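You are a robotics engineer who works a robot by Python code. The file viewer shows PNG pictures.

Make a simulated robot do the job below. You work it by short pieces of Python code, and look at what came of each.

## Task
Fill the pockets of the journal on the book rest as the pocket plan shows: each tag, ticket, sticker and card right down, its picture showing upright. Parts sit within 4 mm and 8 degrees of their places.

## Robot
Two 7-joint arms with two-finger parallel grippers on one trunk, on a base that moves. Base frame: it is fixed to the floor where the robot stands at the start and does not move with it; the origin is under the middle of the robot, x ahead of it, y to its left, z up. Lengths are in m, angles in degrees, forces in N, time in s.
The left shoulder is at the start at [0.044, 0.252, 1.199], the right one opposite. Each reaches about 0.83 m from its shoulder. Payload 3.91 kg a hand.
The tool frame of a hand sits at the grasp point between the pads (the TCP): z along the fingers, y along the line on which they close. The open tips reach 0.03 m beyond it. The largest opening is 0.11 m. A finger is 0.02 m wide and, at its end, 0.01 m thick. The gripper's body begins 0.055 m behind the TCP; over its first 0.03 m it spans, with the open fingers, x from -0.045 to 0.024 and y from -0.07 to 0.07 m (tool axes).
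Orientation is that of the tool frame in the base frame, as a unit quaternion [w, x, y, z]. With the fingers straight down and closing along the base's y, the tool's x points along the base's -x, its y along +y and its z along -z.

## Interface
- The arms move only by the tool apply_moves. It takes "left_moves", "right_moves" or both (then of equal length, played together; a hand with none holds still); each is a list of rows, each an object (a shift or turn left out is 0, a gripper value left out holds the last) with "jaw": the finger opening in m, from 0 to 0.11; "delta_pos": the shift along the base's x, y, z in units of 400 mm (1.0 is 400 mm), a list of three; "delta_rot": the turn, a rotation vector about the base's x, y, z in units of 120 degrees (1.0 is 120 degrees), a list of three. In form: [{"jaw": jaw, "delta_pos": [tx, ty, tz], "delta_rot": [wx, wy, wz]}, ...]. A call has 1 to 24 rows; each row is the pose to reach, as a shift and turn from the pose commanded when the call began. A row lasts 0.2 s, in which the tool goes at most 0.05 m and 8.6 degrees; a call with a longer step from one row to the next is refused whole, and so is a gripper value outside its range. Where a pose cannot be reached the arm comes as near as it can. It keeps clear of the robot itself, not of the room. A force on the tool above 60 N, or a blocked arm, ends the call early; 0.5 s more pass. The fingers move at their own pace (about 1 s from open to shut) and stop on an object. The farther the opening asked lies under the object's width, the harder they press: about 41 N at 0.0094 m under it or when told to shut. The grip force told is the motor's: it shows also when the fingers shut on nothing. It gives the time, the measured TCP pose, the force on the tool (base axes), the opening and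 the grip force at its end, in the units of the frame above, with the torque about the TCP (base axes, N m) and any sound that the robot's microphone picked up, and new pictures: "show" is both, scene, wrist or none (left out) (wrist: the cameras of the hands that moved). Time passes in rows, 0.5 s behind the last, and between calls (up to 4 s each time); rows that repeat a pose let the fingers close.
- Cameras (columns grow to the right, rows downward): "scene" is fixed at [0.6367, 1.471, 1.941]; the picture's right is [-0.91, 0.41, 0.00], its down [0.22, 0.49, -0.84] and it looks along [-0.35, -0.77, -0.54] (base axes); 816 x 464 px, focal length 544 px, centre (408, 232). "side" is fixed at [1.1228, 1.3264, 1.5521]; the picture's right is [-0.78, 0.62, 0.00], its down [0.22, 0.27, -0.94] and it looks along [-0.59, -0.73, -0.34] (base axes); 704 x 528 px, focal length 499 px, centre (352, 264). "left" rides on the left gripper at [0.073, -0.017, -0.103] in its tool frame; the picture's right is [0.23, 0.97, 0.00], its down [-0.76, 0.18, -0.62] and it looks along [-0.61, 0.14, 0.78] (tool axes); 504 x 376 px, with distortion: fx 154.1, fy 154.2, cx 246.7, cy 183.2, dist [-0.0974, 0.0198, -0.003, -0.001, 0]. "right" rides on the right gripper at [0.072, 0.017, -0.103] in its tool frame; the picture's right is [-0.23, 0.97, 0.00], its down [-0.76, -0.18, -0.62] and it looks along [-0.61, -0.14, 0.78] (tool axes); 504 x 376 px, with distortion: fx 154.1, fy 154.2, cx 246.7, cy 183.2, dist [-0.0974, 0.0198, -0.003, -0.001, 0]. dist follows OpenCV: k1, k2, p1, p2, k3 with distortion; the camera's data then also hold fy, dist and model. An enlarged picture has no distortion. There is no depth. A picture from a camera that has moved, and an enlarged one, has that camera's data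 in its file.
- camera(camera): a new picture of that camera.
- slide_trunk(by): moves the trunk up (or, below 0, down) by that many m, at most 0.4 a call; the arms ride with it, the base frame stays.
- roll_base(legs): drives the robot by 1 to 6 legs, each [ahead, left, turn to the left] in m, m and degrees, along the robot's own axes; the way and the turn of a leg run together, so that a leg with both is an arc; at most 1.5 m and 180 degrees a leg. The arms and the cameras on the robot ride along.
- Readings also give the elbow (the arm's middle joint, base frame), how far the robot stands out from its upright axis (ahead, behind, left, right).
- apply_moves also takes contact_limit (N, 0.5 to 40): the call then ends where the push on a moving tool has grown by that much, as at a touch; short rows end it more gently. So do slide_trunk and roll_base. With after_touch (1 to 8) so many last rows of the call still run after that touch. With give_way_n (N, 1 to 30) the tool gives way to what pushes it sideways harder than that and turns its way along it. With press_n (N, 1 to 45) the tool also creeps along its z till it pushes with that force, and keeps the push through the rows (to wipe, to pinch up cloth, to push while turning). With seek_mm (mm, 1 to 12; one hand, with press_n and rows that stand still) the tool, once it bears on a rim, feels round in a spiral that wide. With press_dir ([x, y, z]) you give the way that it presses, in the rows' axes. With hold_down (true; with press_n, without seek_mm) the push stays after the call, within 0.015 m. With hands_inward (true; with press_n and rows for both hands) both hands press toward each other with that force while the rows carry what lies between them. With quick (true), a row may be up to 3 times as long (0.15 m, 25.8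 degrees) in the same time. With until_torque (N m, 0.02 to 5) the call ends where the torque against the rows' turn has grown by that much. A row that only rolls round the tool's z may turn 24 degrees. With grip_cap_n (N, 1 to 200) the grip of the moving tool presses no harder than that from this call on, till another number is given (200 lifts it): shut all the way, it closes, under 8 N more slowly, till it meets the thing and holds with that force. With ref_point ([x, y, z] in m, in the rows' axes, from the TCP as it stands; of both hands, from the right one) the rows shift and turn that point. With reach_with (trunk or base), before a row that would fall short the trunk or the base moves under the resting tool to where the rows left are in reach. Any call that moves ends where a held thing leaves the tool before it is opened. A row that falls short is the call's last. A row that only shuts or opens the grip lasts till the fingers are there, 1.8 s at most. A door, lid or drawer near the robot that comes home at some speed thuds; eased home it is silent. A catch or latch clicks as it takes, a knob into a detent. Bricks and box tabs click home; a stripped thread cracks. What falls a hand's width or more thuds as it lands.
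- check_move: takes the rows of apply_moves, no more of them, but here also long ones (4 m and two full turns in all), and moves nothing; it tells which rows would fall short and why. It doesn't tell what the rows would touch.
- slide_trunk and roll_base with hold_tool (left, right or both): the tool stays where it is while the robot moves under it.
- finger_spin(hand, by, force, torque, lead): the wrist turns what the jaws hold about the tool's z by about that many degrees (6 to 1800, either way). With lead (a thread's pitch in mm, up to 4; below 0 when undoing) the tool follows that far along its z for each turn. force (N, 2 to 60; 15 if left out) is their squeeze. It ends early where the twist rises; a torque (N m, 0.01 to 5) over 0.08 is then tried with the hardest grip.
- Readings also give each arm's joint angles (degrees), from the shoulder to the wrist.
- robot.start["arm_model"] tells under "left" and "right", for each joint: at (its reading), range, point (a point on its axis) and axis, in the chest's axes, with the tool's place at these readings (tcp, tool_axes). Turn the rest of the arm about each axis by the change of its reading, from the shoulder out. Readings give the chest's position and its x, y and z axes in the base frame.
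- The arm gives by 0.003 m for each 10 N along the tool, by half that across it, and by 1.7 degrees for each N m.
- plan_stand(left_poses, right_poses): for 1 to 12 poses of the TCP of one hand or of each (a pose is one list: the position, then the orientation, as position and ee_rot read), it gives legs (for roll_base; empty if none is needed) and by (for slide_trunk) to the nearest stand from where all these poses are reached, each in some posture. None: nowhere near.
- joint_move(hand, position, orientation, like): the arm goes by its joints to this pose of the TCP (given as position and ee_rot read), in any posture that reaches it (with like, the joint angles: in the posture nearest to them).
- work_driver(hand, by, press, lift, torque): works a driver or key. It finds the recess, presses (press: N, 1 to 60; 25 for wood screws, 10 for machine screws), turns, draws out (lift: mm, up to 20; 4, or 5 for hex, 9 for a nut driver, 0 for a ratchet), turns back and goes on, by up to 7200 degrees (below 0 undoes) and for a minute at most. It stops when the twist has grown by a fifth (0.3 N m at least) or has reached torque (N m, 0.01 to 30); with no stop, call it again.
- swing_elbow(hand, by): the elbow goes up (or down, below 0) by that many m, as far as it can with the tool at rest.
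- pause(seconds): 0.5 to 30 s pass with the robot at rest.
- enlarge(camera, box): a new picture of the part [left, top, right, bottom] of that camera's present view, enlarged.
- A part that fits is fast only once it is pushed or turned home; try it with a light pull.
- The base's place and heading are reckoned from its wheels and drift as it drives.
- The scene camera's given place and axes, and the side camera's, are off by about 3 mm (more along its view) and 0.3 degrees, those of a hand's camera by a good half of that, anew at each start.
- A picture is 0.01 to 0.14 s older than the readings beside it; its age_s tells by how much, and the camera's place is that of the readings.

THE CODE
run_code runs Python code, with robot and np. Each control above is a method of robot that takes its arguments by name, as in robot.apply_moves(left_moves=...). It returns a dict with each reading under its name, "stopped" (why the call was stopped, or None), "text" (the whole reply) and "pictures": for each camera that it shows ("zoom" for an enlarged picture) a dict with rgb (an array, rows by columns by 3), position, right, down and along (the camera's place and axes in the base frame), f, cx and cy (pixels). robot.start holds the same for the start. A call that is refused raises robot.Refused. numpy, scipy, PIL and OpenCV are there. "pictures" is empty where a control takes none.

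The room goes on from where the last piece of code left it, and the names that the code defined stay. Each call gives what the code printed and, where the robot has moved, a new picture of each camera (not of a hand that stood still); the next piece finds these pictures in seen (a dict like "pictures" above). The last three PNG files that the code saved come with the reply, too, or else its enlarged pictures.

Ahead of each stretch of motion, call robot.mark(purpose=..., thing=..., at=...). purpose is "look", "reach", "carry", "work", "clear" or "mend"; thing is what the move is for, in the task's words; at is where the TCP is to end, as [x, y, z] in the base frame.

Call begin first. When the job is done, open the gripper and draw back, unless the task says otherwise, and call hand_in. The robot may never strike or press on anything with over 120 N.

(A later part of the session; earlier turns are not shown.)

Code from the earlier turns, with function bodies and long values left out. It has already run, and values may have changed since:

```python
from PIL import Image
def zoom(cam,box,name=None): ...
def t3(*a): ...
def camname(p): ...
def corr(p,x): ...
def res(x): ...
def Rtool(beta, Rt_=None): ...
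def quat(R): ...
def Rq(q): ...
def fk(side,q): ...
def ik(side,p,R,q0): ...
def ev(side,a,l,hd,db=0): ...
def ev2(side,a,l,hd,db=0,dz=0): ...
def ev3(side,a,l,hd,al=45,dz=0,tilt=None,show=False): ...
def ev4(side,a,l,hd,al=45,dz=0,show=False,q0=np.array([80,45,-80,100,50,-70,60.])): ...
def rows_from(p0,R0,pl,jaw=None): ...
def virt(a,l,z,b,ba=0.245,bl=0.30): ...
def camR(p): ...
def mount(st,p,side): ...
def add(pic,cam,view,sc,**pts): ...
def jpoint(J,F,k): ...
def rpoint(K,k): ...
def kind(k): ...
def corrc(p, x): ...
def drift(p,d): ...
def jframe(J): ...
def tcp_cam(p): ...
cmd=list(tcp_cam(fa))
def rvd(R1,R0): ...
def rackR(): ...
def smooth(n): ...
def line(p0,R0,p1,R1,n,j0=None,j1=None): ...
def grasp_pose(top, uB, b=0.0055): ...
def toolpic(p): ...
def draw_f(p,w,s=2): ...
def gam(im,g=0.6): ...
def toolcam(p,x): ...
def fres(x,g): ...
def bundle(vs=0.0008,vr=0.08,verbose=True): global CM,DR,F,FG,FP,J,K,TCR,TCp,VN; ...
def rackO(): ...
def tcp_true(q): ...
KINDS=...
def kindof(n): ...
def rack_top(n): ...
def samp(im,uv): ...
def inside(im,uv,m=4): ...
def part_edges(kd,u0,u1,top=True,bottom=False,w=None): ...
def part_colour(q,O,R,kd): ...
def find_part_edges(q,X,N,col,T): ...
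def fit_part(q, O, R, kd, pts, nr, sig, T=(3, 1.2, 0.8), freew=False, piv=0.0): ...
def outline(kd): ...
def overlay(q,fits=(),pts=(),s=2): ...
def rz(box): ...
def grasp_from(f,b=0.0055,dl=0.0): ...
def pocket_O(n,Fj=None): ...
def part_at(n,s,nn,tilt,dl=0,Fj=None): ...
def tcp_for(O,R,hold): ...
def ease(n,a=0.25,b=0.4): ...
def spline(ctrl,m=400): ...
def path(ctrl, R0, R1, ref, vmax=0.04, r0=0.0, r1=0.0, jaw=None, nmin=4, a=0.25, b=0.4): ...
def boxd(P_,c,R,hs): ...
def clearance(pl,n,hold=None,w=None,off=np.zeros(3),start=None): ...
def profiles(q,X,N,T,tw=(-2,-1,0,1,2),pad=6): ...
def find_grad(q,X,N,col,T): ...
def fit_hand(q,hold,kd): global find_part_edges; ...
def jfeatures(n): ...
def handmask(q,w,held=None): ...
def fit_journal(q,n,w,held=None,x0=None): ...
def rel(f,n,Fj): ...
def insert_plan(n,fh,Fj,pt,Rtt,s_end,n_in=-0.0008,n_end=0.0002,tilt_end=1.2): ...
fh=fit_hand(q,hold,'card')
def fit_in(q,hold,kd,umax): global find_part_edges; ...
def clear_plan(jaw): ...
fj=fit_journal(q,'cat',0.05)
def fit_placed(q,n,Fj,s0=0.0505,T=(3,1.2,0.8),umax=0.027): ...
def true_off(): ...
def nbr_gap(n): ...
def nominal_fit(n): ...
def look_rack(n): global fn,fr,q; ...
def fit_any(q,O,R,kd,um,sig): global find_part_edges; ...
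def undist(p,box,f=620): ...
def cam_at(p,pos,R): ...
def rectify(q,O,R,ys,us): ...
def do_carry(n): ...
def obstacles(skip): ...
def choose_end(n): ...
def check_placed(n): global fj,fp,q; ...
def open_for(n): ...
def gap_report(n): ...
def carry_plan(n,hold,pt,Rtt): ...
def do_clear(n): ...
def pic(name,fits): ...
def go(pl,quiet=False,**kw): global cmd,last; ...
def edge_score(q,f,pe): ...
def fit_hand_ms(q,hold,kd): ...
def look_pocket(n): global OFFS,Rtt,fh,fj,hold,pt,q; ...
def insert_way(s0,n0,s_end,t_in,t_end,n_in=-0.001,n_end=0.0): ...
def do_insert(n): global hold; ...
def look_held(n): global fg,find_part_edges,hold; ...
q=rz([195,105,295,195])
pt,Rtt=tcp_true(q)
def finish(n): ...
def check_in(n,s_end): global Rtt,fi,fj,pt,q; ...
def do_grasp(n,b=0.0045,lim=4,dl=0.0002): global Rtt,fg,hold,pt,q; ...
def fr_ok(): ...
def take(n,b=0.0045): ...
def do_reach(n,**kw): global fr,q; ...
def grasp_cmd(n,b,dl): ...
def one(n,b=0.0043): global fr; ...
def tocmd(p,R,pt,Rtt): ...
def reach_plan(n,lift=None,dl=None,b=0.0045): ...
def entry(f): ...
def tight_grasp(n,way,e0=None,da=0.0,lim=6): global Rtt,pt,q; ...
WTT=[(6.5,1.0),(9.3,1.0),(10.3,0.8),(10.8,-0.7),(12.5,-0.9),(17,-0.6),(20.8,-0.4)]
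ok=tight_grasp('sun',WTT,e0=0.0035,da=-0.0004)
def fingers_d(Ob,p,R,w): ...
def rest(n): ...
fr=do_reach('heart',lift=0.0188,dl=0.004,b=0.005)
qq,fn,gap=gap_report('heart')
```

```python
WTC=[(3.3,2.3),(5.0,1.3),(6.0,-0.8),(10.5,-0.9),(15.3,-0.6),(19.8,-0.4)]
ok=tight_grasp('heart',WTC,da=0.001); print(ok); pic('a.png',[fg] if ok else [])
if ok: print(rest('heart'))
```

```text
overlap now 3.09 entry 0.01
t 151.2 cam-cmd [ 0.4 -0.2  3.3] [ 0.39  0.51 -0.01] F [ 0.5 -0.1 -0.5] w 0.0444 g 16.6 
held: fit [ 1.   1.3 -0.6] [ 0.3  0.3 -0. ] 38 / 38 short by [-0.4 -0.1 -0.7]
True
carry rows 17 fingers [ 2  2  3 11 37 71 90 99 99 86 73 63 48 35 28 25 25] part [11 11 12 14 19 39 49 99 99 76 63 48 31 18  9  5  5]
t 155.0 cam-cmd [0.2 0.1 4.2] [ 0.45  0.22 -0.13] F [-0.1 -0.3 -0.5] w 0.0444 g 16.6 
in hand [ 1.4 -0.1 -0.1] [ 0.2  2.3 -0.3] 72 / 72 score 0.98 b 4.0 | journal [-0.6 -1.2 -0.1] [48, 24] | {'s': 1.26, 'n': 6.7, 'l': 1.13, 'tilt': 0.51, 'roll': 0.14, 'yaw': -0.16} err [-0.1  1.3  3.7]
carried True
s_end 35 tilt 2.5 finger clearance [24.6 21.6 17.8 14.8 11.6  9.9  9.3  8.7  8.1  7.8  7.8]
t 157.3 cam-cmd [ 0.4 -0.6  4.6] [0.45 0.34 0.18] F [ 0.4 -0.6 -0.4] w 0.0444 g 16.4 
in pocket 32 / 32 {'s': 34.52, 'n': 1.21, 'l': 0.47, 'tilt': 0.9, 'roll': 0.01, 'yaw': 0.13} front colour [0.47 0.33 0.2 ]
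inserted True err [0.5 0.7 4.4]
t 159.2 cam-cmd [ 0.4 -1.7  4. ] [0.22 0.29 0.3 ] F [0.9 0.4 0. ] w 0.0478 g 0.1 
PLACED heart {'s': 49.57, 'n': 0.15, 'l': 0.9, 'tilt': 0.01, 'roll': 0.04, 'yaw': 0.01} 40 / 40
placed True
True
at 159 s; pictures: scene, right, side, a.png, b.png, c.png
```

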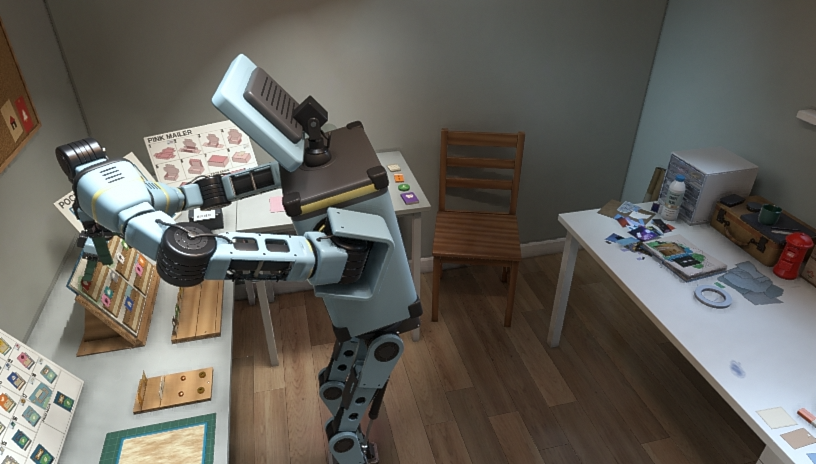

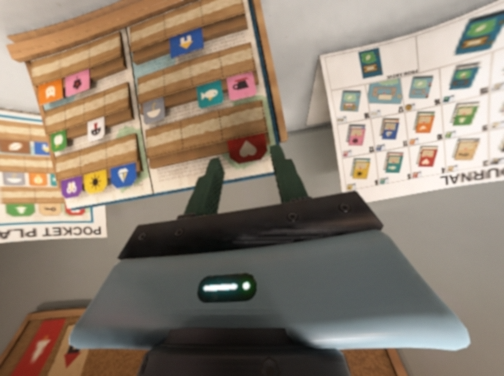

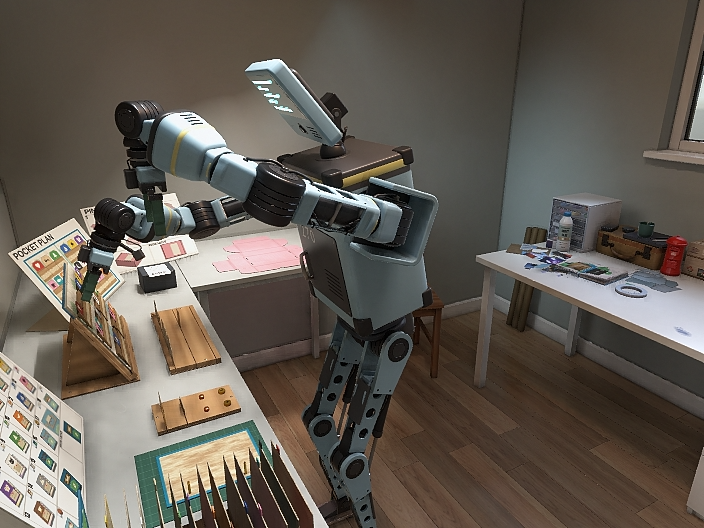

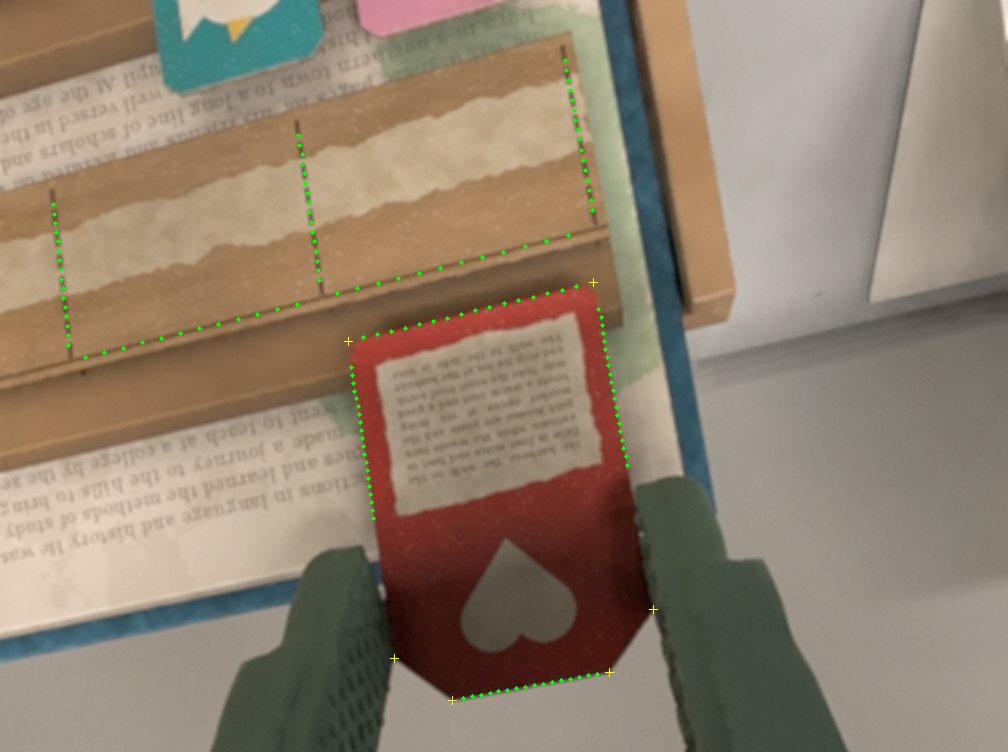

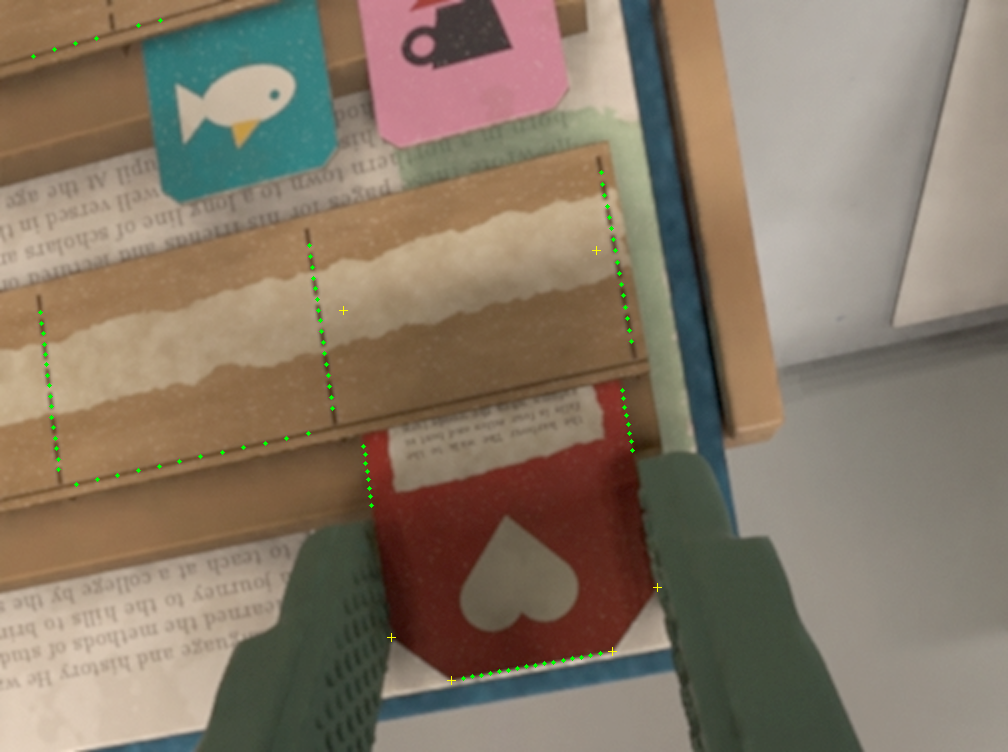

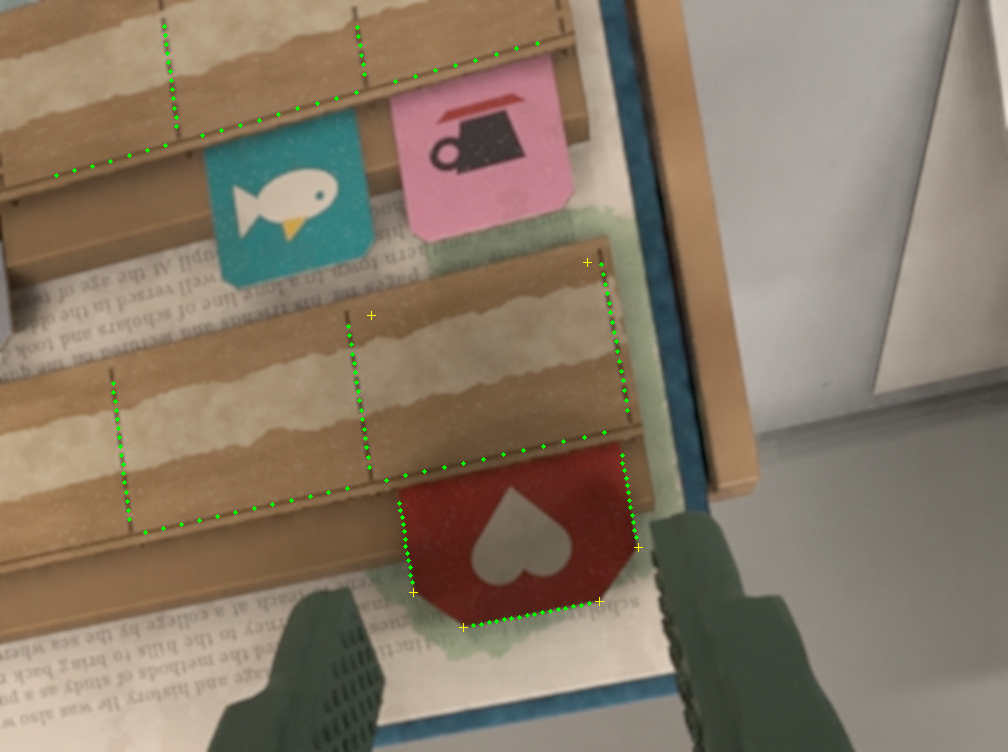

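```python
OFFR=np.array([0.0003,0.0002,0.0033]); print(one('mountain'))
```

```text
--- mountain
reach rows 14 clear [24 28 40 58 74 87 86 64 55 54 55 51 50 50]
t 162.2 cam-cmd [-0.3  0.   3.2] [0.13 0.16 0.24] F [ 0.2 -0.3  0.2] w 0.0521 g 0.1 
mountain fit [-0.29 -1.94 -0.17] [-0.07  0.12 -0.18] 80 / 80 to go [  1.3   -1.76 -14.55] true-cmd [-0.3   0.    3.17]
t 164.0 cam-cmd [-0.7 -1.8  1.8] [0.06 0.27 0.21] F [ 0.6 -0.9  0.2] w 0.0442 g 16.7 
held: fit [ 0.9 -1.8 -0.8] [ 0.1  0.3 -0. ] 48 / 48 short by [ 1.5 -0.2  0.6]
gripped True
carry rows 12 fingers [51 51 53 64 76 76 80 59 34 19 12 11] part [54 54 54 48 35 29 36 49 26 12  6  5]
t 166.8 cam-cmd [-0.1 -1.8  3.5] [ 0.16  0.46 -0.07] F [-1.2 -0.1  0.2] w 0.0442 g 16.1 
in hand [ 0.7  0.1 -0. ] [-0.2  1.  -0.2] 81 / 82 score 0.99 b 2.5 | journal [-0.4 -1.   0.5] [96, 41] | {'s': 1.95, 'n': 5.73, 'l': -1.58, 'tilt': 1.27, 'roll': -0.11, 'yaw': -0.51} err [ 0.2 -0.8  3. ]
carried True
s_end 35 tilt 2.5 finger clearance [10.4  8.1  5.4  5.4  5.4  5.4  5.4  5.4  4.7  3.4  3.3]
t 169.1 cam-cmd [ 1.1 -0.7  3.7] [0.48 0.09 0.12] F [ 1.3 -0.5 -0.1] w 0.0442 g 16.4 
in pocket 40 / 40 {'s': 34.71, 'n': 1.18, 'l': 1.01, 'tilt': 0.67, 'roll': 0.23, 'yaw': 0.06} front colour [0.48 0.33 0.19]
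inserted True err [0.8 0.2 3.4]
t 170.6 cam-cmd [0.4 0.6 4.3] [0.43 0.07 0.08] F [-1.2 -0.4 -0.2] w 0.0479 g 0.0 
PLACED mountain {'s': 50.1, 'n': -1.24, 'l': 0.84, 'tilt': -0.01, 'roll': 0.17, 'yaw': 0.01} 50 / 50
placed True
True
at 171 s; pictures: scene, right, side, a.png, b.png, c.png
```

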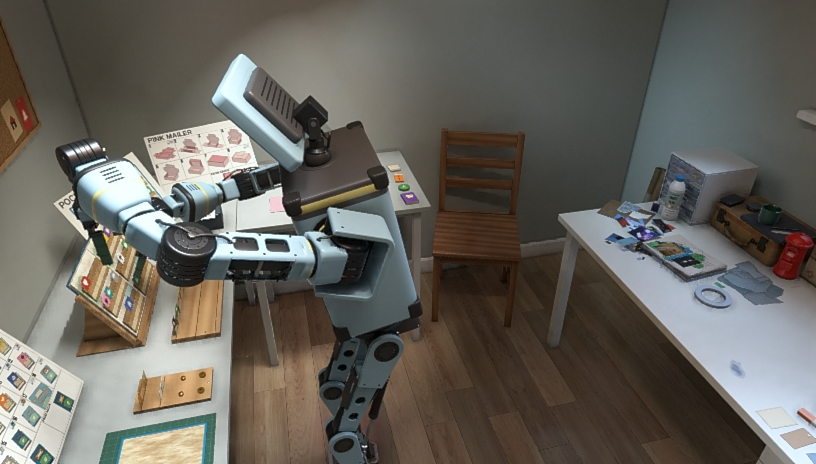

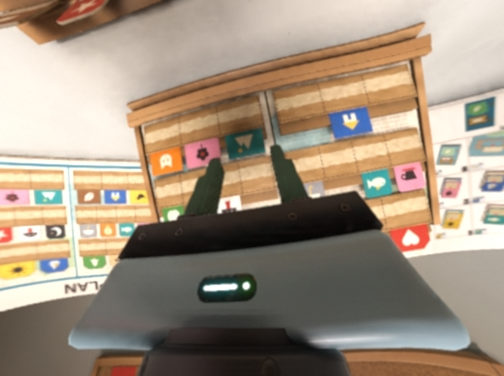

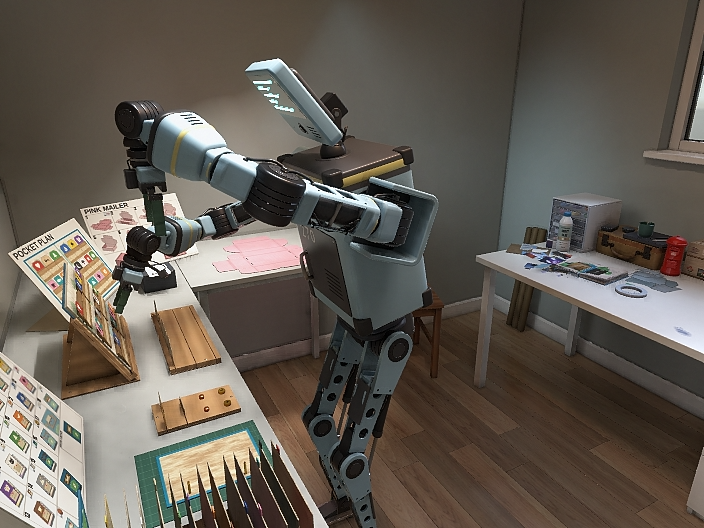

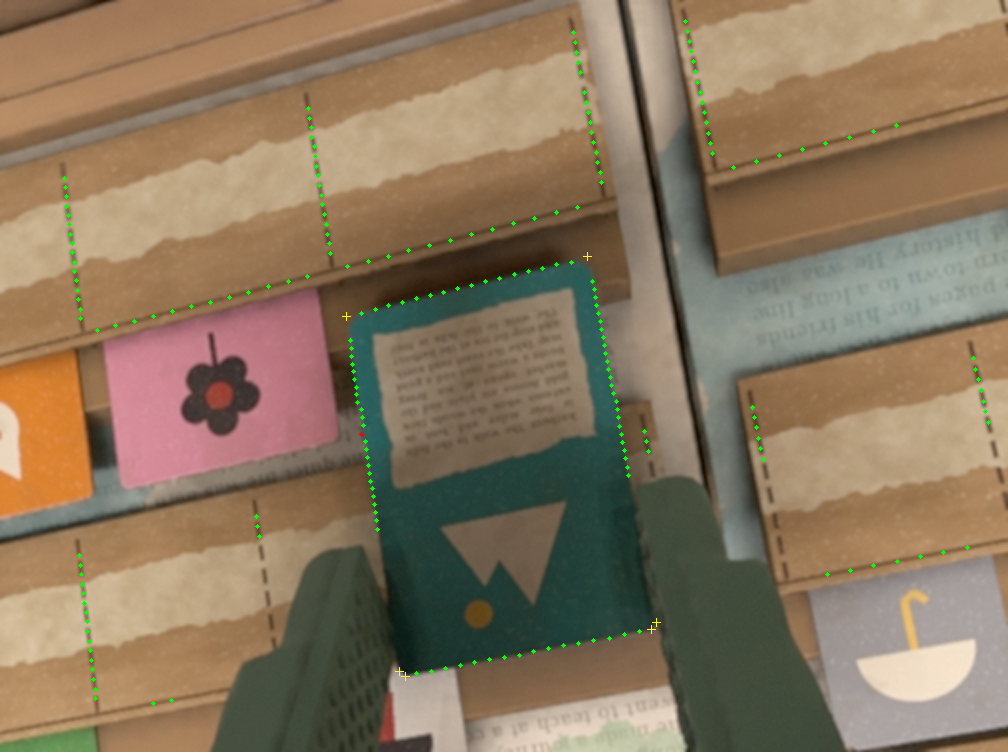

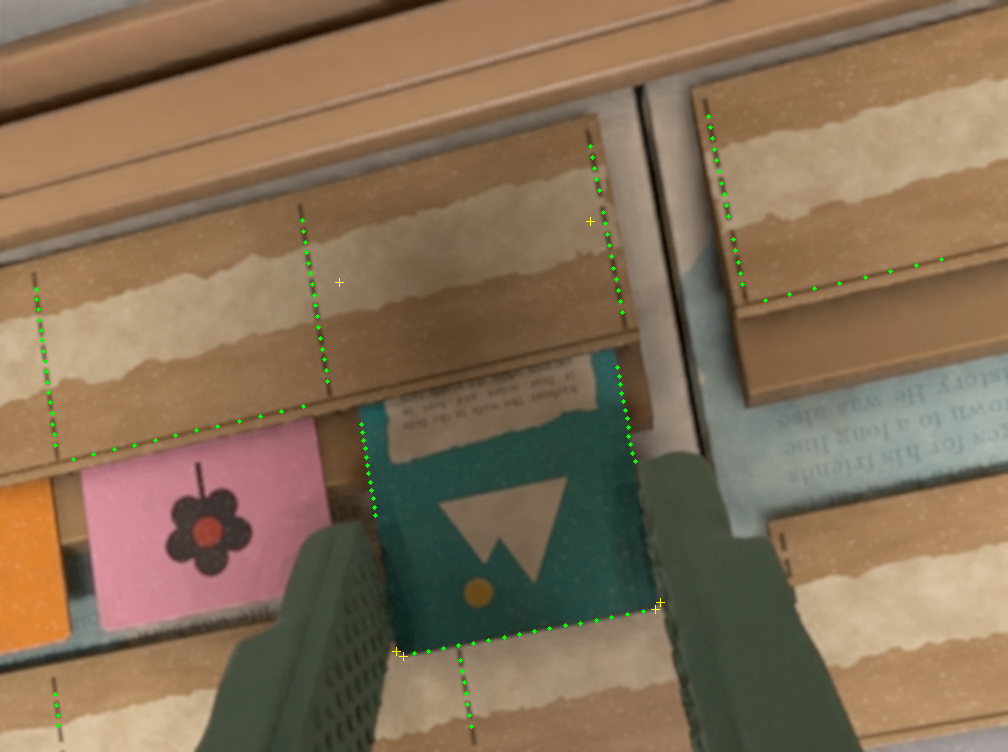

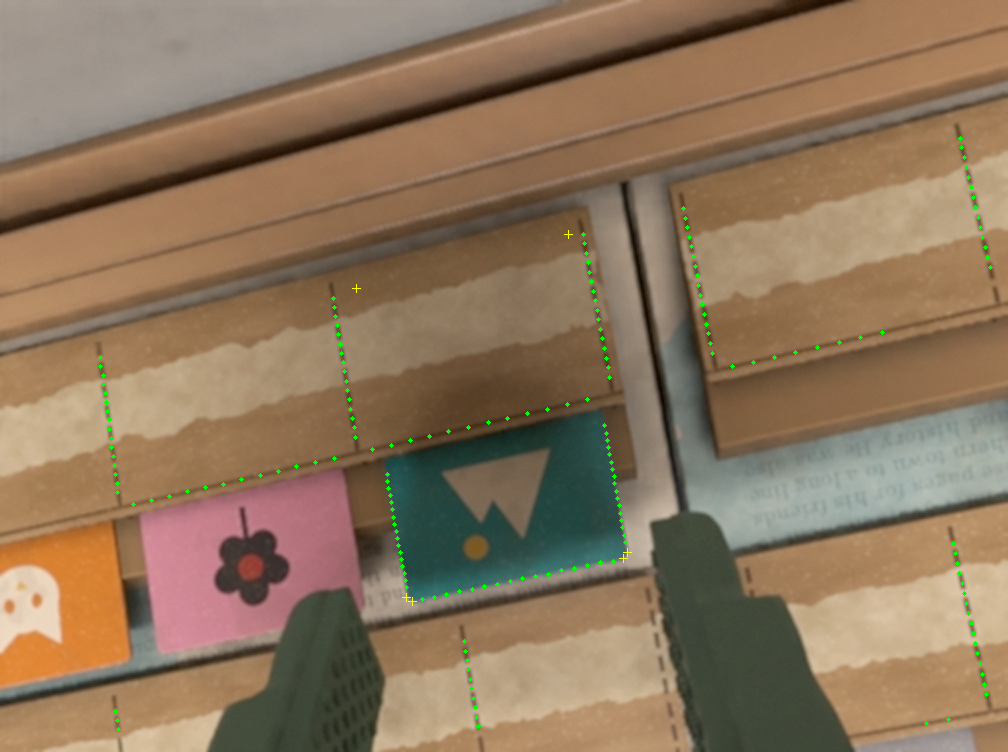

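```python
print(one('star',b=0.0046))
```

```text
--- star
reach rows 7 clear [28 38 57 36 16  5  4]
t 172.3 cam-cmd [ 1.  -1.4  3.8] [0.17 0.41 0.13] F [-0.8  0.9 -0.5] w 0.0393 g 0.1 
star fit [ 0.69 -0.93  0.25] [-0.09 -1.04 -0.13] 70 / 74 to go [  1.14   0.63 -18.11] true-cmd [ 1.04 -1.38  3.85]
t 174.3 cam-cmd [0.4 1.5 2.8] [0.09 0.53 0.22] F [ 0.3 -0.8 -0.3] w 0.0313 g 16.3 
held: fit [ 0.4  3.  -0.1] [ 0.1 -0.5 -0. ] 44 / 44 short by [ 0.9 -0.1  0.9]
gripped True
carry rows 12 fingers [10 10 11 28 58 88 69 55 32 17 11 10] part [20 20 20 20 29 57 59 45 25 11  5  4]
t 176.9 cam-cmd [-1.6  1.1  5.1] [ 0.26  0.36 -0.06] F [0.6 1.5 0.2] w 0.0313 g 16.7 
in hand [ 0.4 -0.1 -0.1] [ 0.1  1.6 -0.2] 78 / 78 score 0.88 b 3.5 | journal [ 0.3 -0.   2. ] [90, 39] | {'s': 0.11, 'n': 6.62, 'l': 1.16, 'tilt': 1.04, 'roll': 0.15, 'yaw': -0.41} err [0.4 1.1 4.7]
carried True
s_end 30 tilt 2.5 finger clearance [10.   7.3  4.4  4.3  4.5  4.3  4.3  4.4  3.8  3.6]
t 179.0 cam-cmd [0.8 0.4 3.3] [ 0.04  0.34 -0.03] F [-0.5 -0.7  0.2] w 0.0313 g 16.6 
in pocket 44 / 44 {'s': 30.36, 'n': 1.4, 'l': 0.35, 'tilt': 0.46, 'roll': -0.15, 'yaw': -0.09} front colour [0.47 0.33 0.2 ]
inserted True err [0.7 0.9 4. ]
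t 180.5 cam-cmd [0.8 0.4 4.2] [ 0.08  0.3  -0.1 ] F [0. 0. 0.] w 0.0349 g 0.2 
PLACED star {'s': 49.6, 'n': 0.16, 'l': 1.39, 'tilt': 0.01, 'roll': -0.17, 'yaw': -0.0} 44 / 44
placed True
True
at 181 s; pictures: scene, right, side, a.png, b.png, c.png
```

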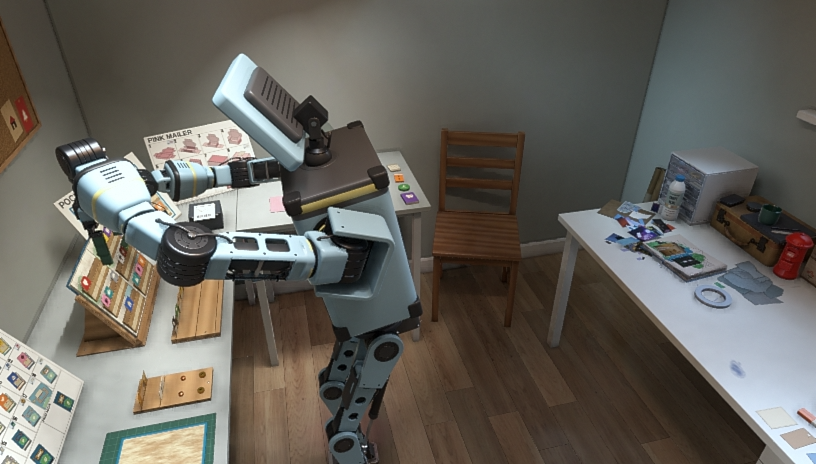

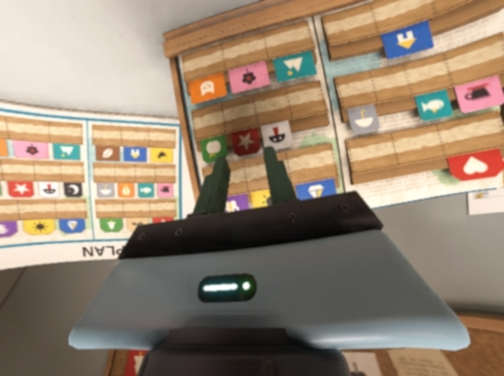

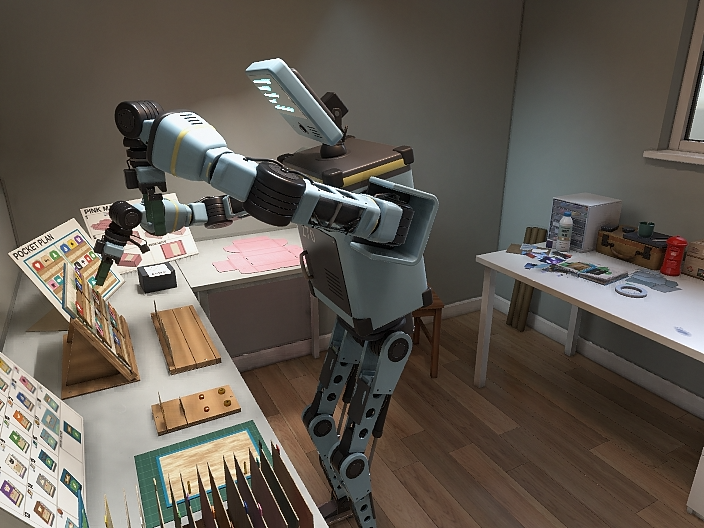

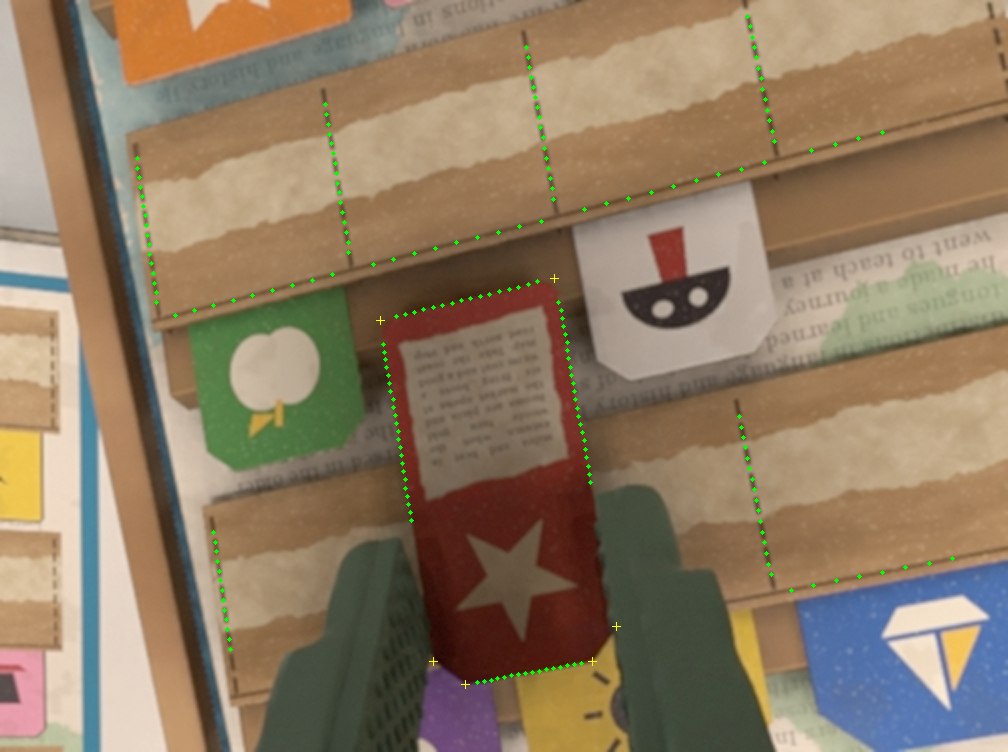

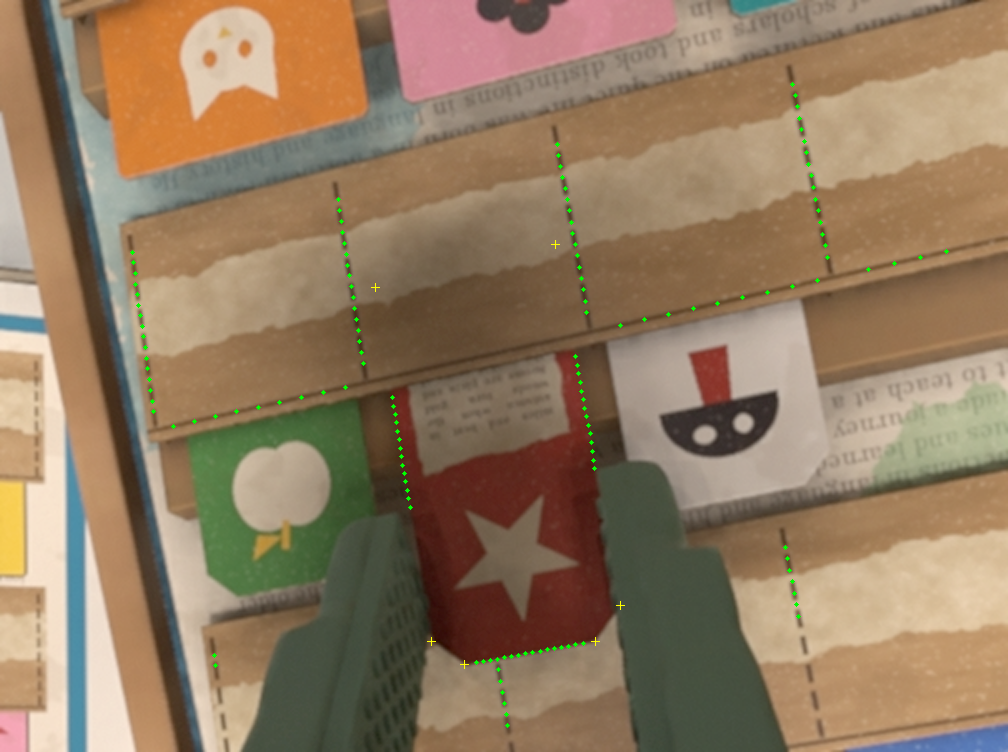

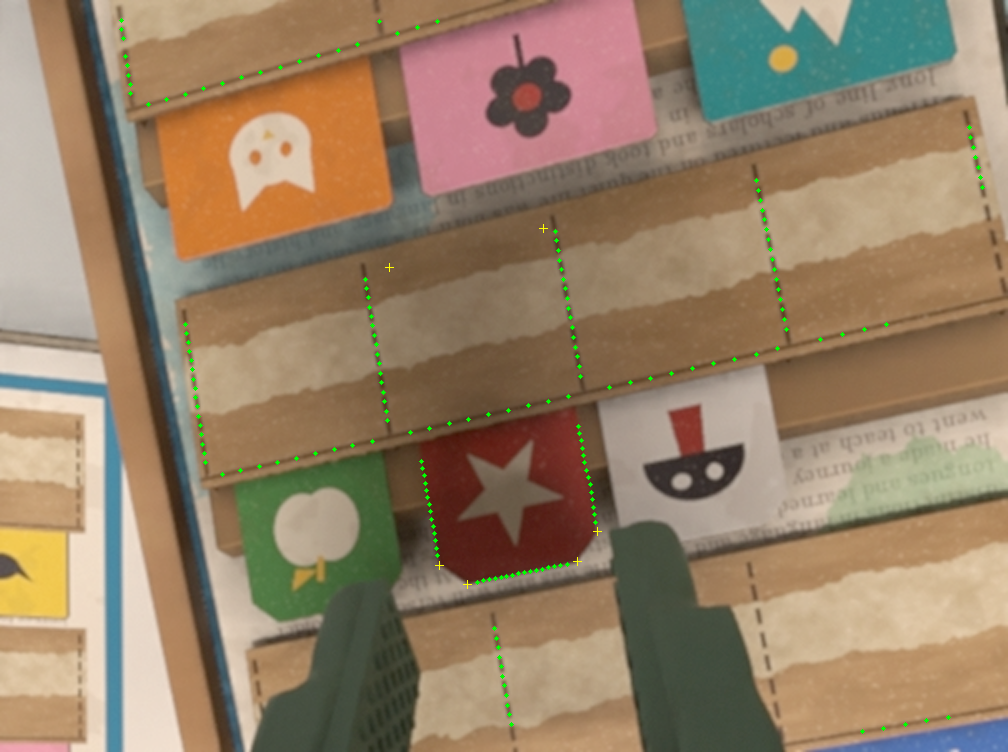

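```python
def tocmd(p,R,pt,Rtt):
    Rk=rackR(); eps=Rk.T@fj['x'][:3]; now=Rk.T@(pt-cmd[0])-eps; w=np.array([0.5,0.3,0.4]); off=eps+w*now+(1-w)*np.array([0.0007,0.0004,0.0042])
    return p-Rk@off,R@Rtt.T@cmd[1]
print(one('leaf',b=0.0048))
```

```text
--- leaf
reach rows 8 clear [27 35 58 76 67 62 61 61]
t 182.6 cam-cmd [-0. -1.  3.] [0.44 0.42 0.21] F [0.1 0.  0. ] w 0.052 g 0.2 
leaf fit [ 1.05 -0.8  -0.17] [-0.07 -0.66 -0.13] 80 / 80 to go [  2.48   0.36 -14.36] true-cmd [-0.05 -0.97  3.02]
t 184.3 cam-cmd [-1.6 -0.9  2.7] [0.43 0.09 0.21] F [0.5 0.1 0.1] w 0.0439 g 15.9 
held: fit [-0.4  0.1  0.4] [-0.3  0.9 -0.1] 48 / 48 short by [ 0.8 -0.1  0.8]
gripped True
carry rows 14 fingers [62 63 65 69 79 80 84 78 64 49 30 17 12 12] part [75 75 75 70 57 48 49 61 54 41 23 12  7  6]
t 187.4 cam-cmd [-1.2 -1.   3.2] [0.33 0.24 0.02] F [ 0.5 -0.1  0.2] w 0.0439 g 16.2 
in hand [-0.4  0.1  0.2] [ 0.   0.4 -0.2] 80 / 82 score 0.86 b 4.3 | journal [ 0.2 -0.8  0.6] [89, 40] | {'s': 2.3, 'n': 6.69, 'l': -0.92, 'tilt': 1.88, 'roll': -0.16, 'yaw': 0.03} err [-0.5 -0.3  3.2]
carried True
s_end 33 tilt 2.5 finger clearance [9.3 6.5 3.6 3.5 3.8 3.6 3.5 3.7 3.6 3.6 3.6]
t 189.7 cam-cmd [ 0.2 -0.4  4.1] [0.14 0.02 0.2 ] F [-0.1  0.1 -0.2] w 0.0439 g 17.3 
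in pocket 41 / 44 {'s': 32.77, 'n': 1.84, 'l': -0.74, 'tilt': -0.67, 'roll': -0.1, 'yaw': 0.05} front colour [0.49 0.33 0.19]
inserted True err [ 0.4 -0.5  3.8]
t 191.2 cam-cmd [-0.6 -0.3  1.3] [0.25 0.46 0.16] F [-0.3 -0.4 -0.9] w 0.0484 g 0.1 
PLACED leaf {'s': 49.62, 'n': 0.16, 'l': 1.26, 'tilt': -0.01, 'roll': 0.05, 'yaw': 0.01} 45 / 50
placed True
True
at 191 s; pictures: scene, right, side, a.png, b.png, c.png
```

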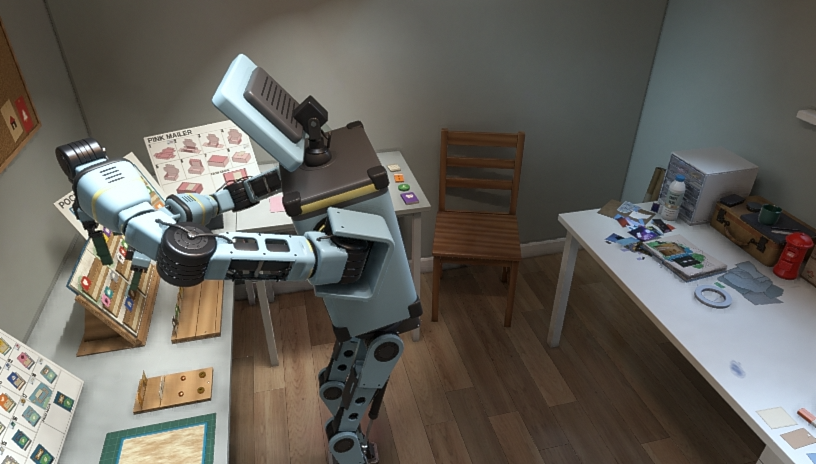

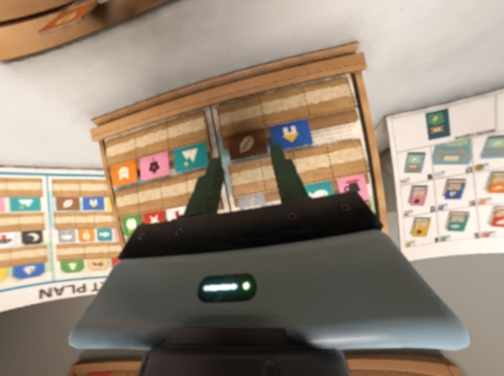

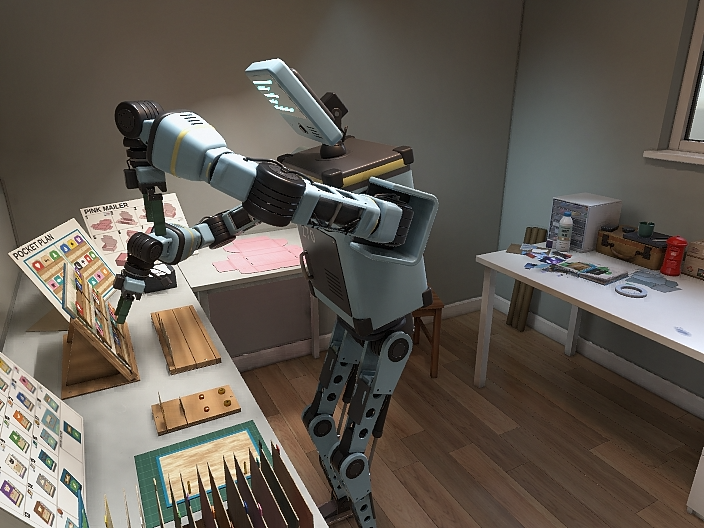

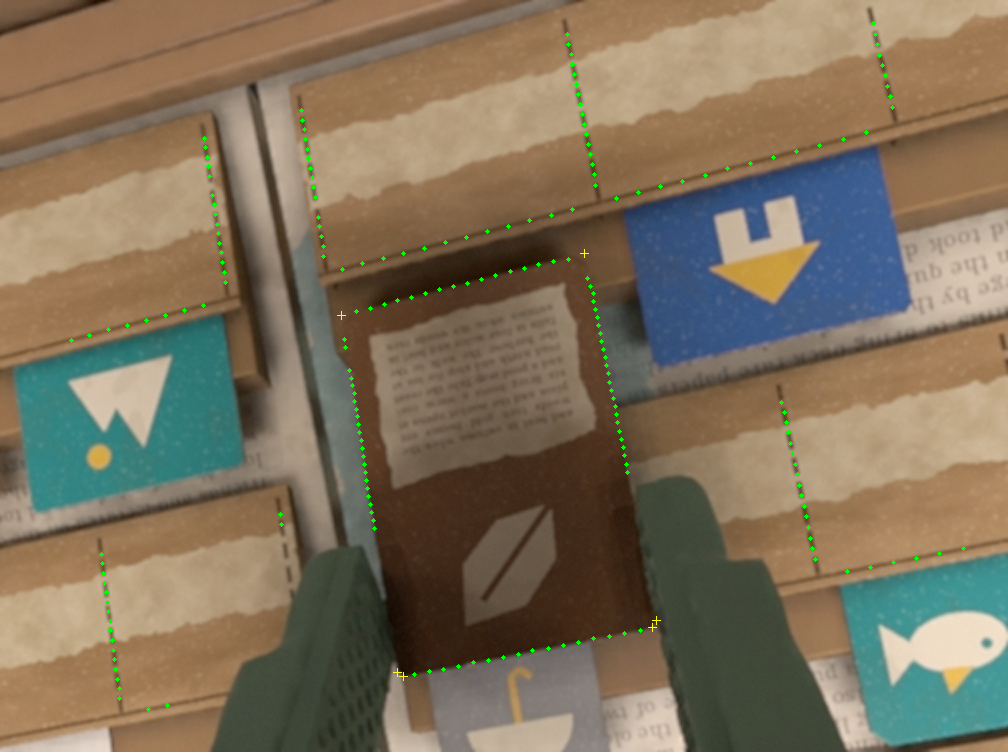

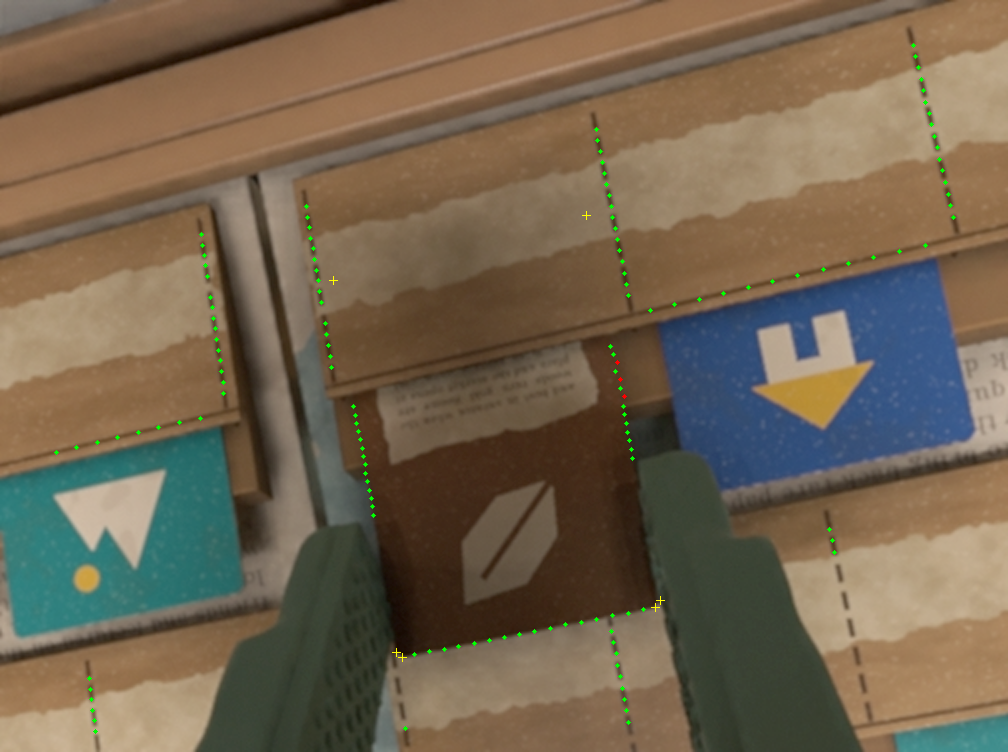

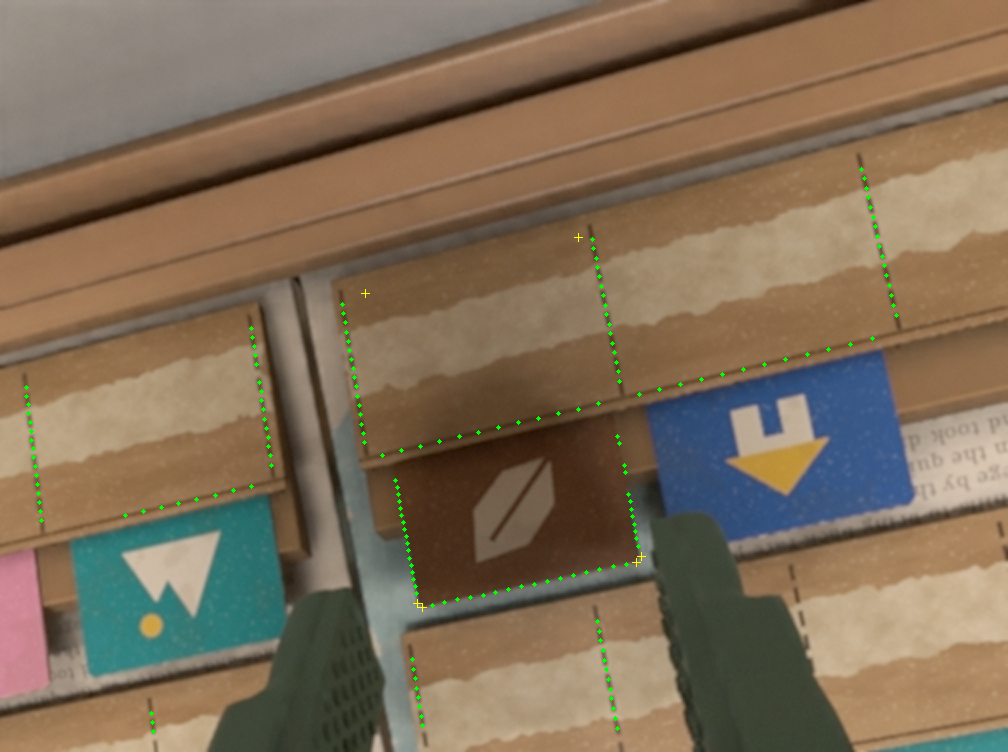

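```python
print(one('balloon',b=0.0046))
```

```text
--- balloon
reach rows 7 clear [27 38 60 38 16  5  4]
t 192.9 cam-cmd [0.7 0.1 4.5] [0.35 0.28 0.15] F [-0.2  0.6  0. ] w 0.0394 g 0.0 
balloon fit [ 0.13 -1.29 -0.01] [-0.11 -0.83 -0.07] 78 / 78 to go [  0.85  -1.18 -17.18] true-cmd [0.7  0.07 4.48]
t 194.7 cam-cmd [0.7 1.5 4. ] [0.49 0.43 0.11] F [ 0.9 -0.1 -0.6] w 0.0312 g 16.3 
held: fit [0.5 1.4 1.3] [ 0.4 -0.9 -0.1] 46 / 46 short by [ 0.4 -0.1  1.6]
gripped True
carry rows 13 fingers [ 8  8  9 27 59 86 78 63 51 30 16 10  9] part [18 18 18 16 23 51 64 57 42 24 10  5  4]
t 197.7 cam-cmd [2.  0.9 2.7] [ 0.42  0.33 -0.04] F [ 0.6 -0.3 -0.3] w 0.0312 g 16.6 
in hand [ 1.   0.1 -0.1] [ 0.   2.5 -0.4] 80 / 80 score 0.94 b 3.4 | journal [-0.5 -0.1 -1.8] [123, 39] | {'s': 2.24, 'n': 6.53, 'l': 0.7, 'tilt': 0.01, 'roll': -0.17, 'yaw': -0.14} err [0.1 0.9 2.9]
carried True
s_end 31 tilt 2.5 finger clearance [9.9 7.4 4.3 4.5 4.3 4.5 4.3 4.5 3.6 3.6]
t 200.0 cam-cmd [-1.2 -0.4  3.9] [ 0.3   0.22 -0.17] F [ 1.  -0.6 -0.3] w 0.0312 g 16.5 
in pocket 44 / 44 {'s': 31.26, 'n': 1.63, 'l': 0.08, 'tilt': 1.46, 'roll': 0.17, 'yaw': -0.06} front colour [0.47 0.33 0.19]
inserted True err [-0.5  0.6  3.6]
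t 201.8 cam-cmd [-0.4  1.4  4. ] [ 0.3   0.28 -0.15] F [-0.6  0.3  0. ] w 0.0355 g 0.0 
PLACED balloon {'s': 49.65, 'n': 0.12, 'l': 0.25, 'tilt': 0.01, 'roll': 0.19, 'yaw': 0.02} 48 / 48
placed True
True
at 202 s; pictures: scene, right, side, a.png, b.png, c.png
```

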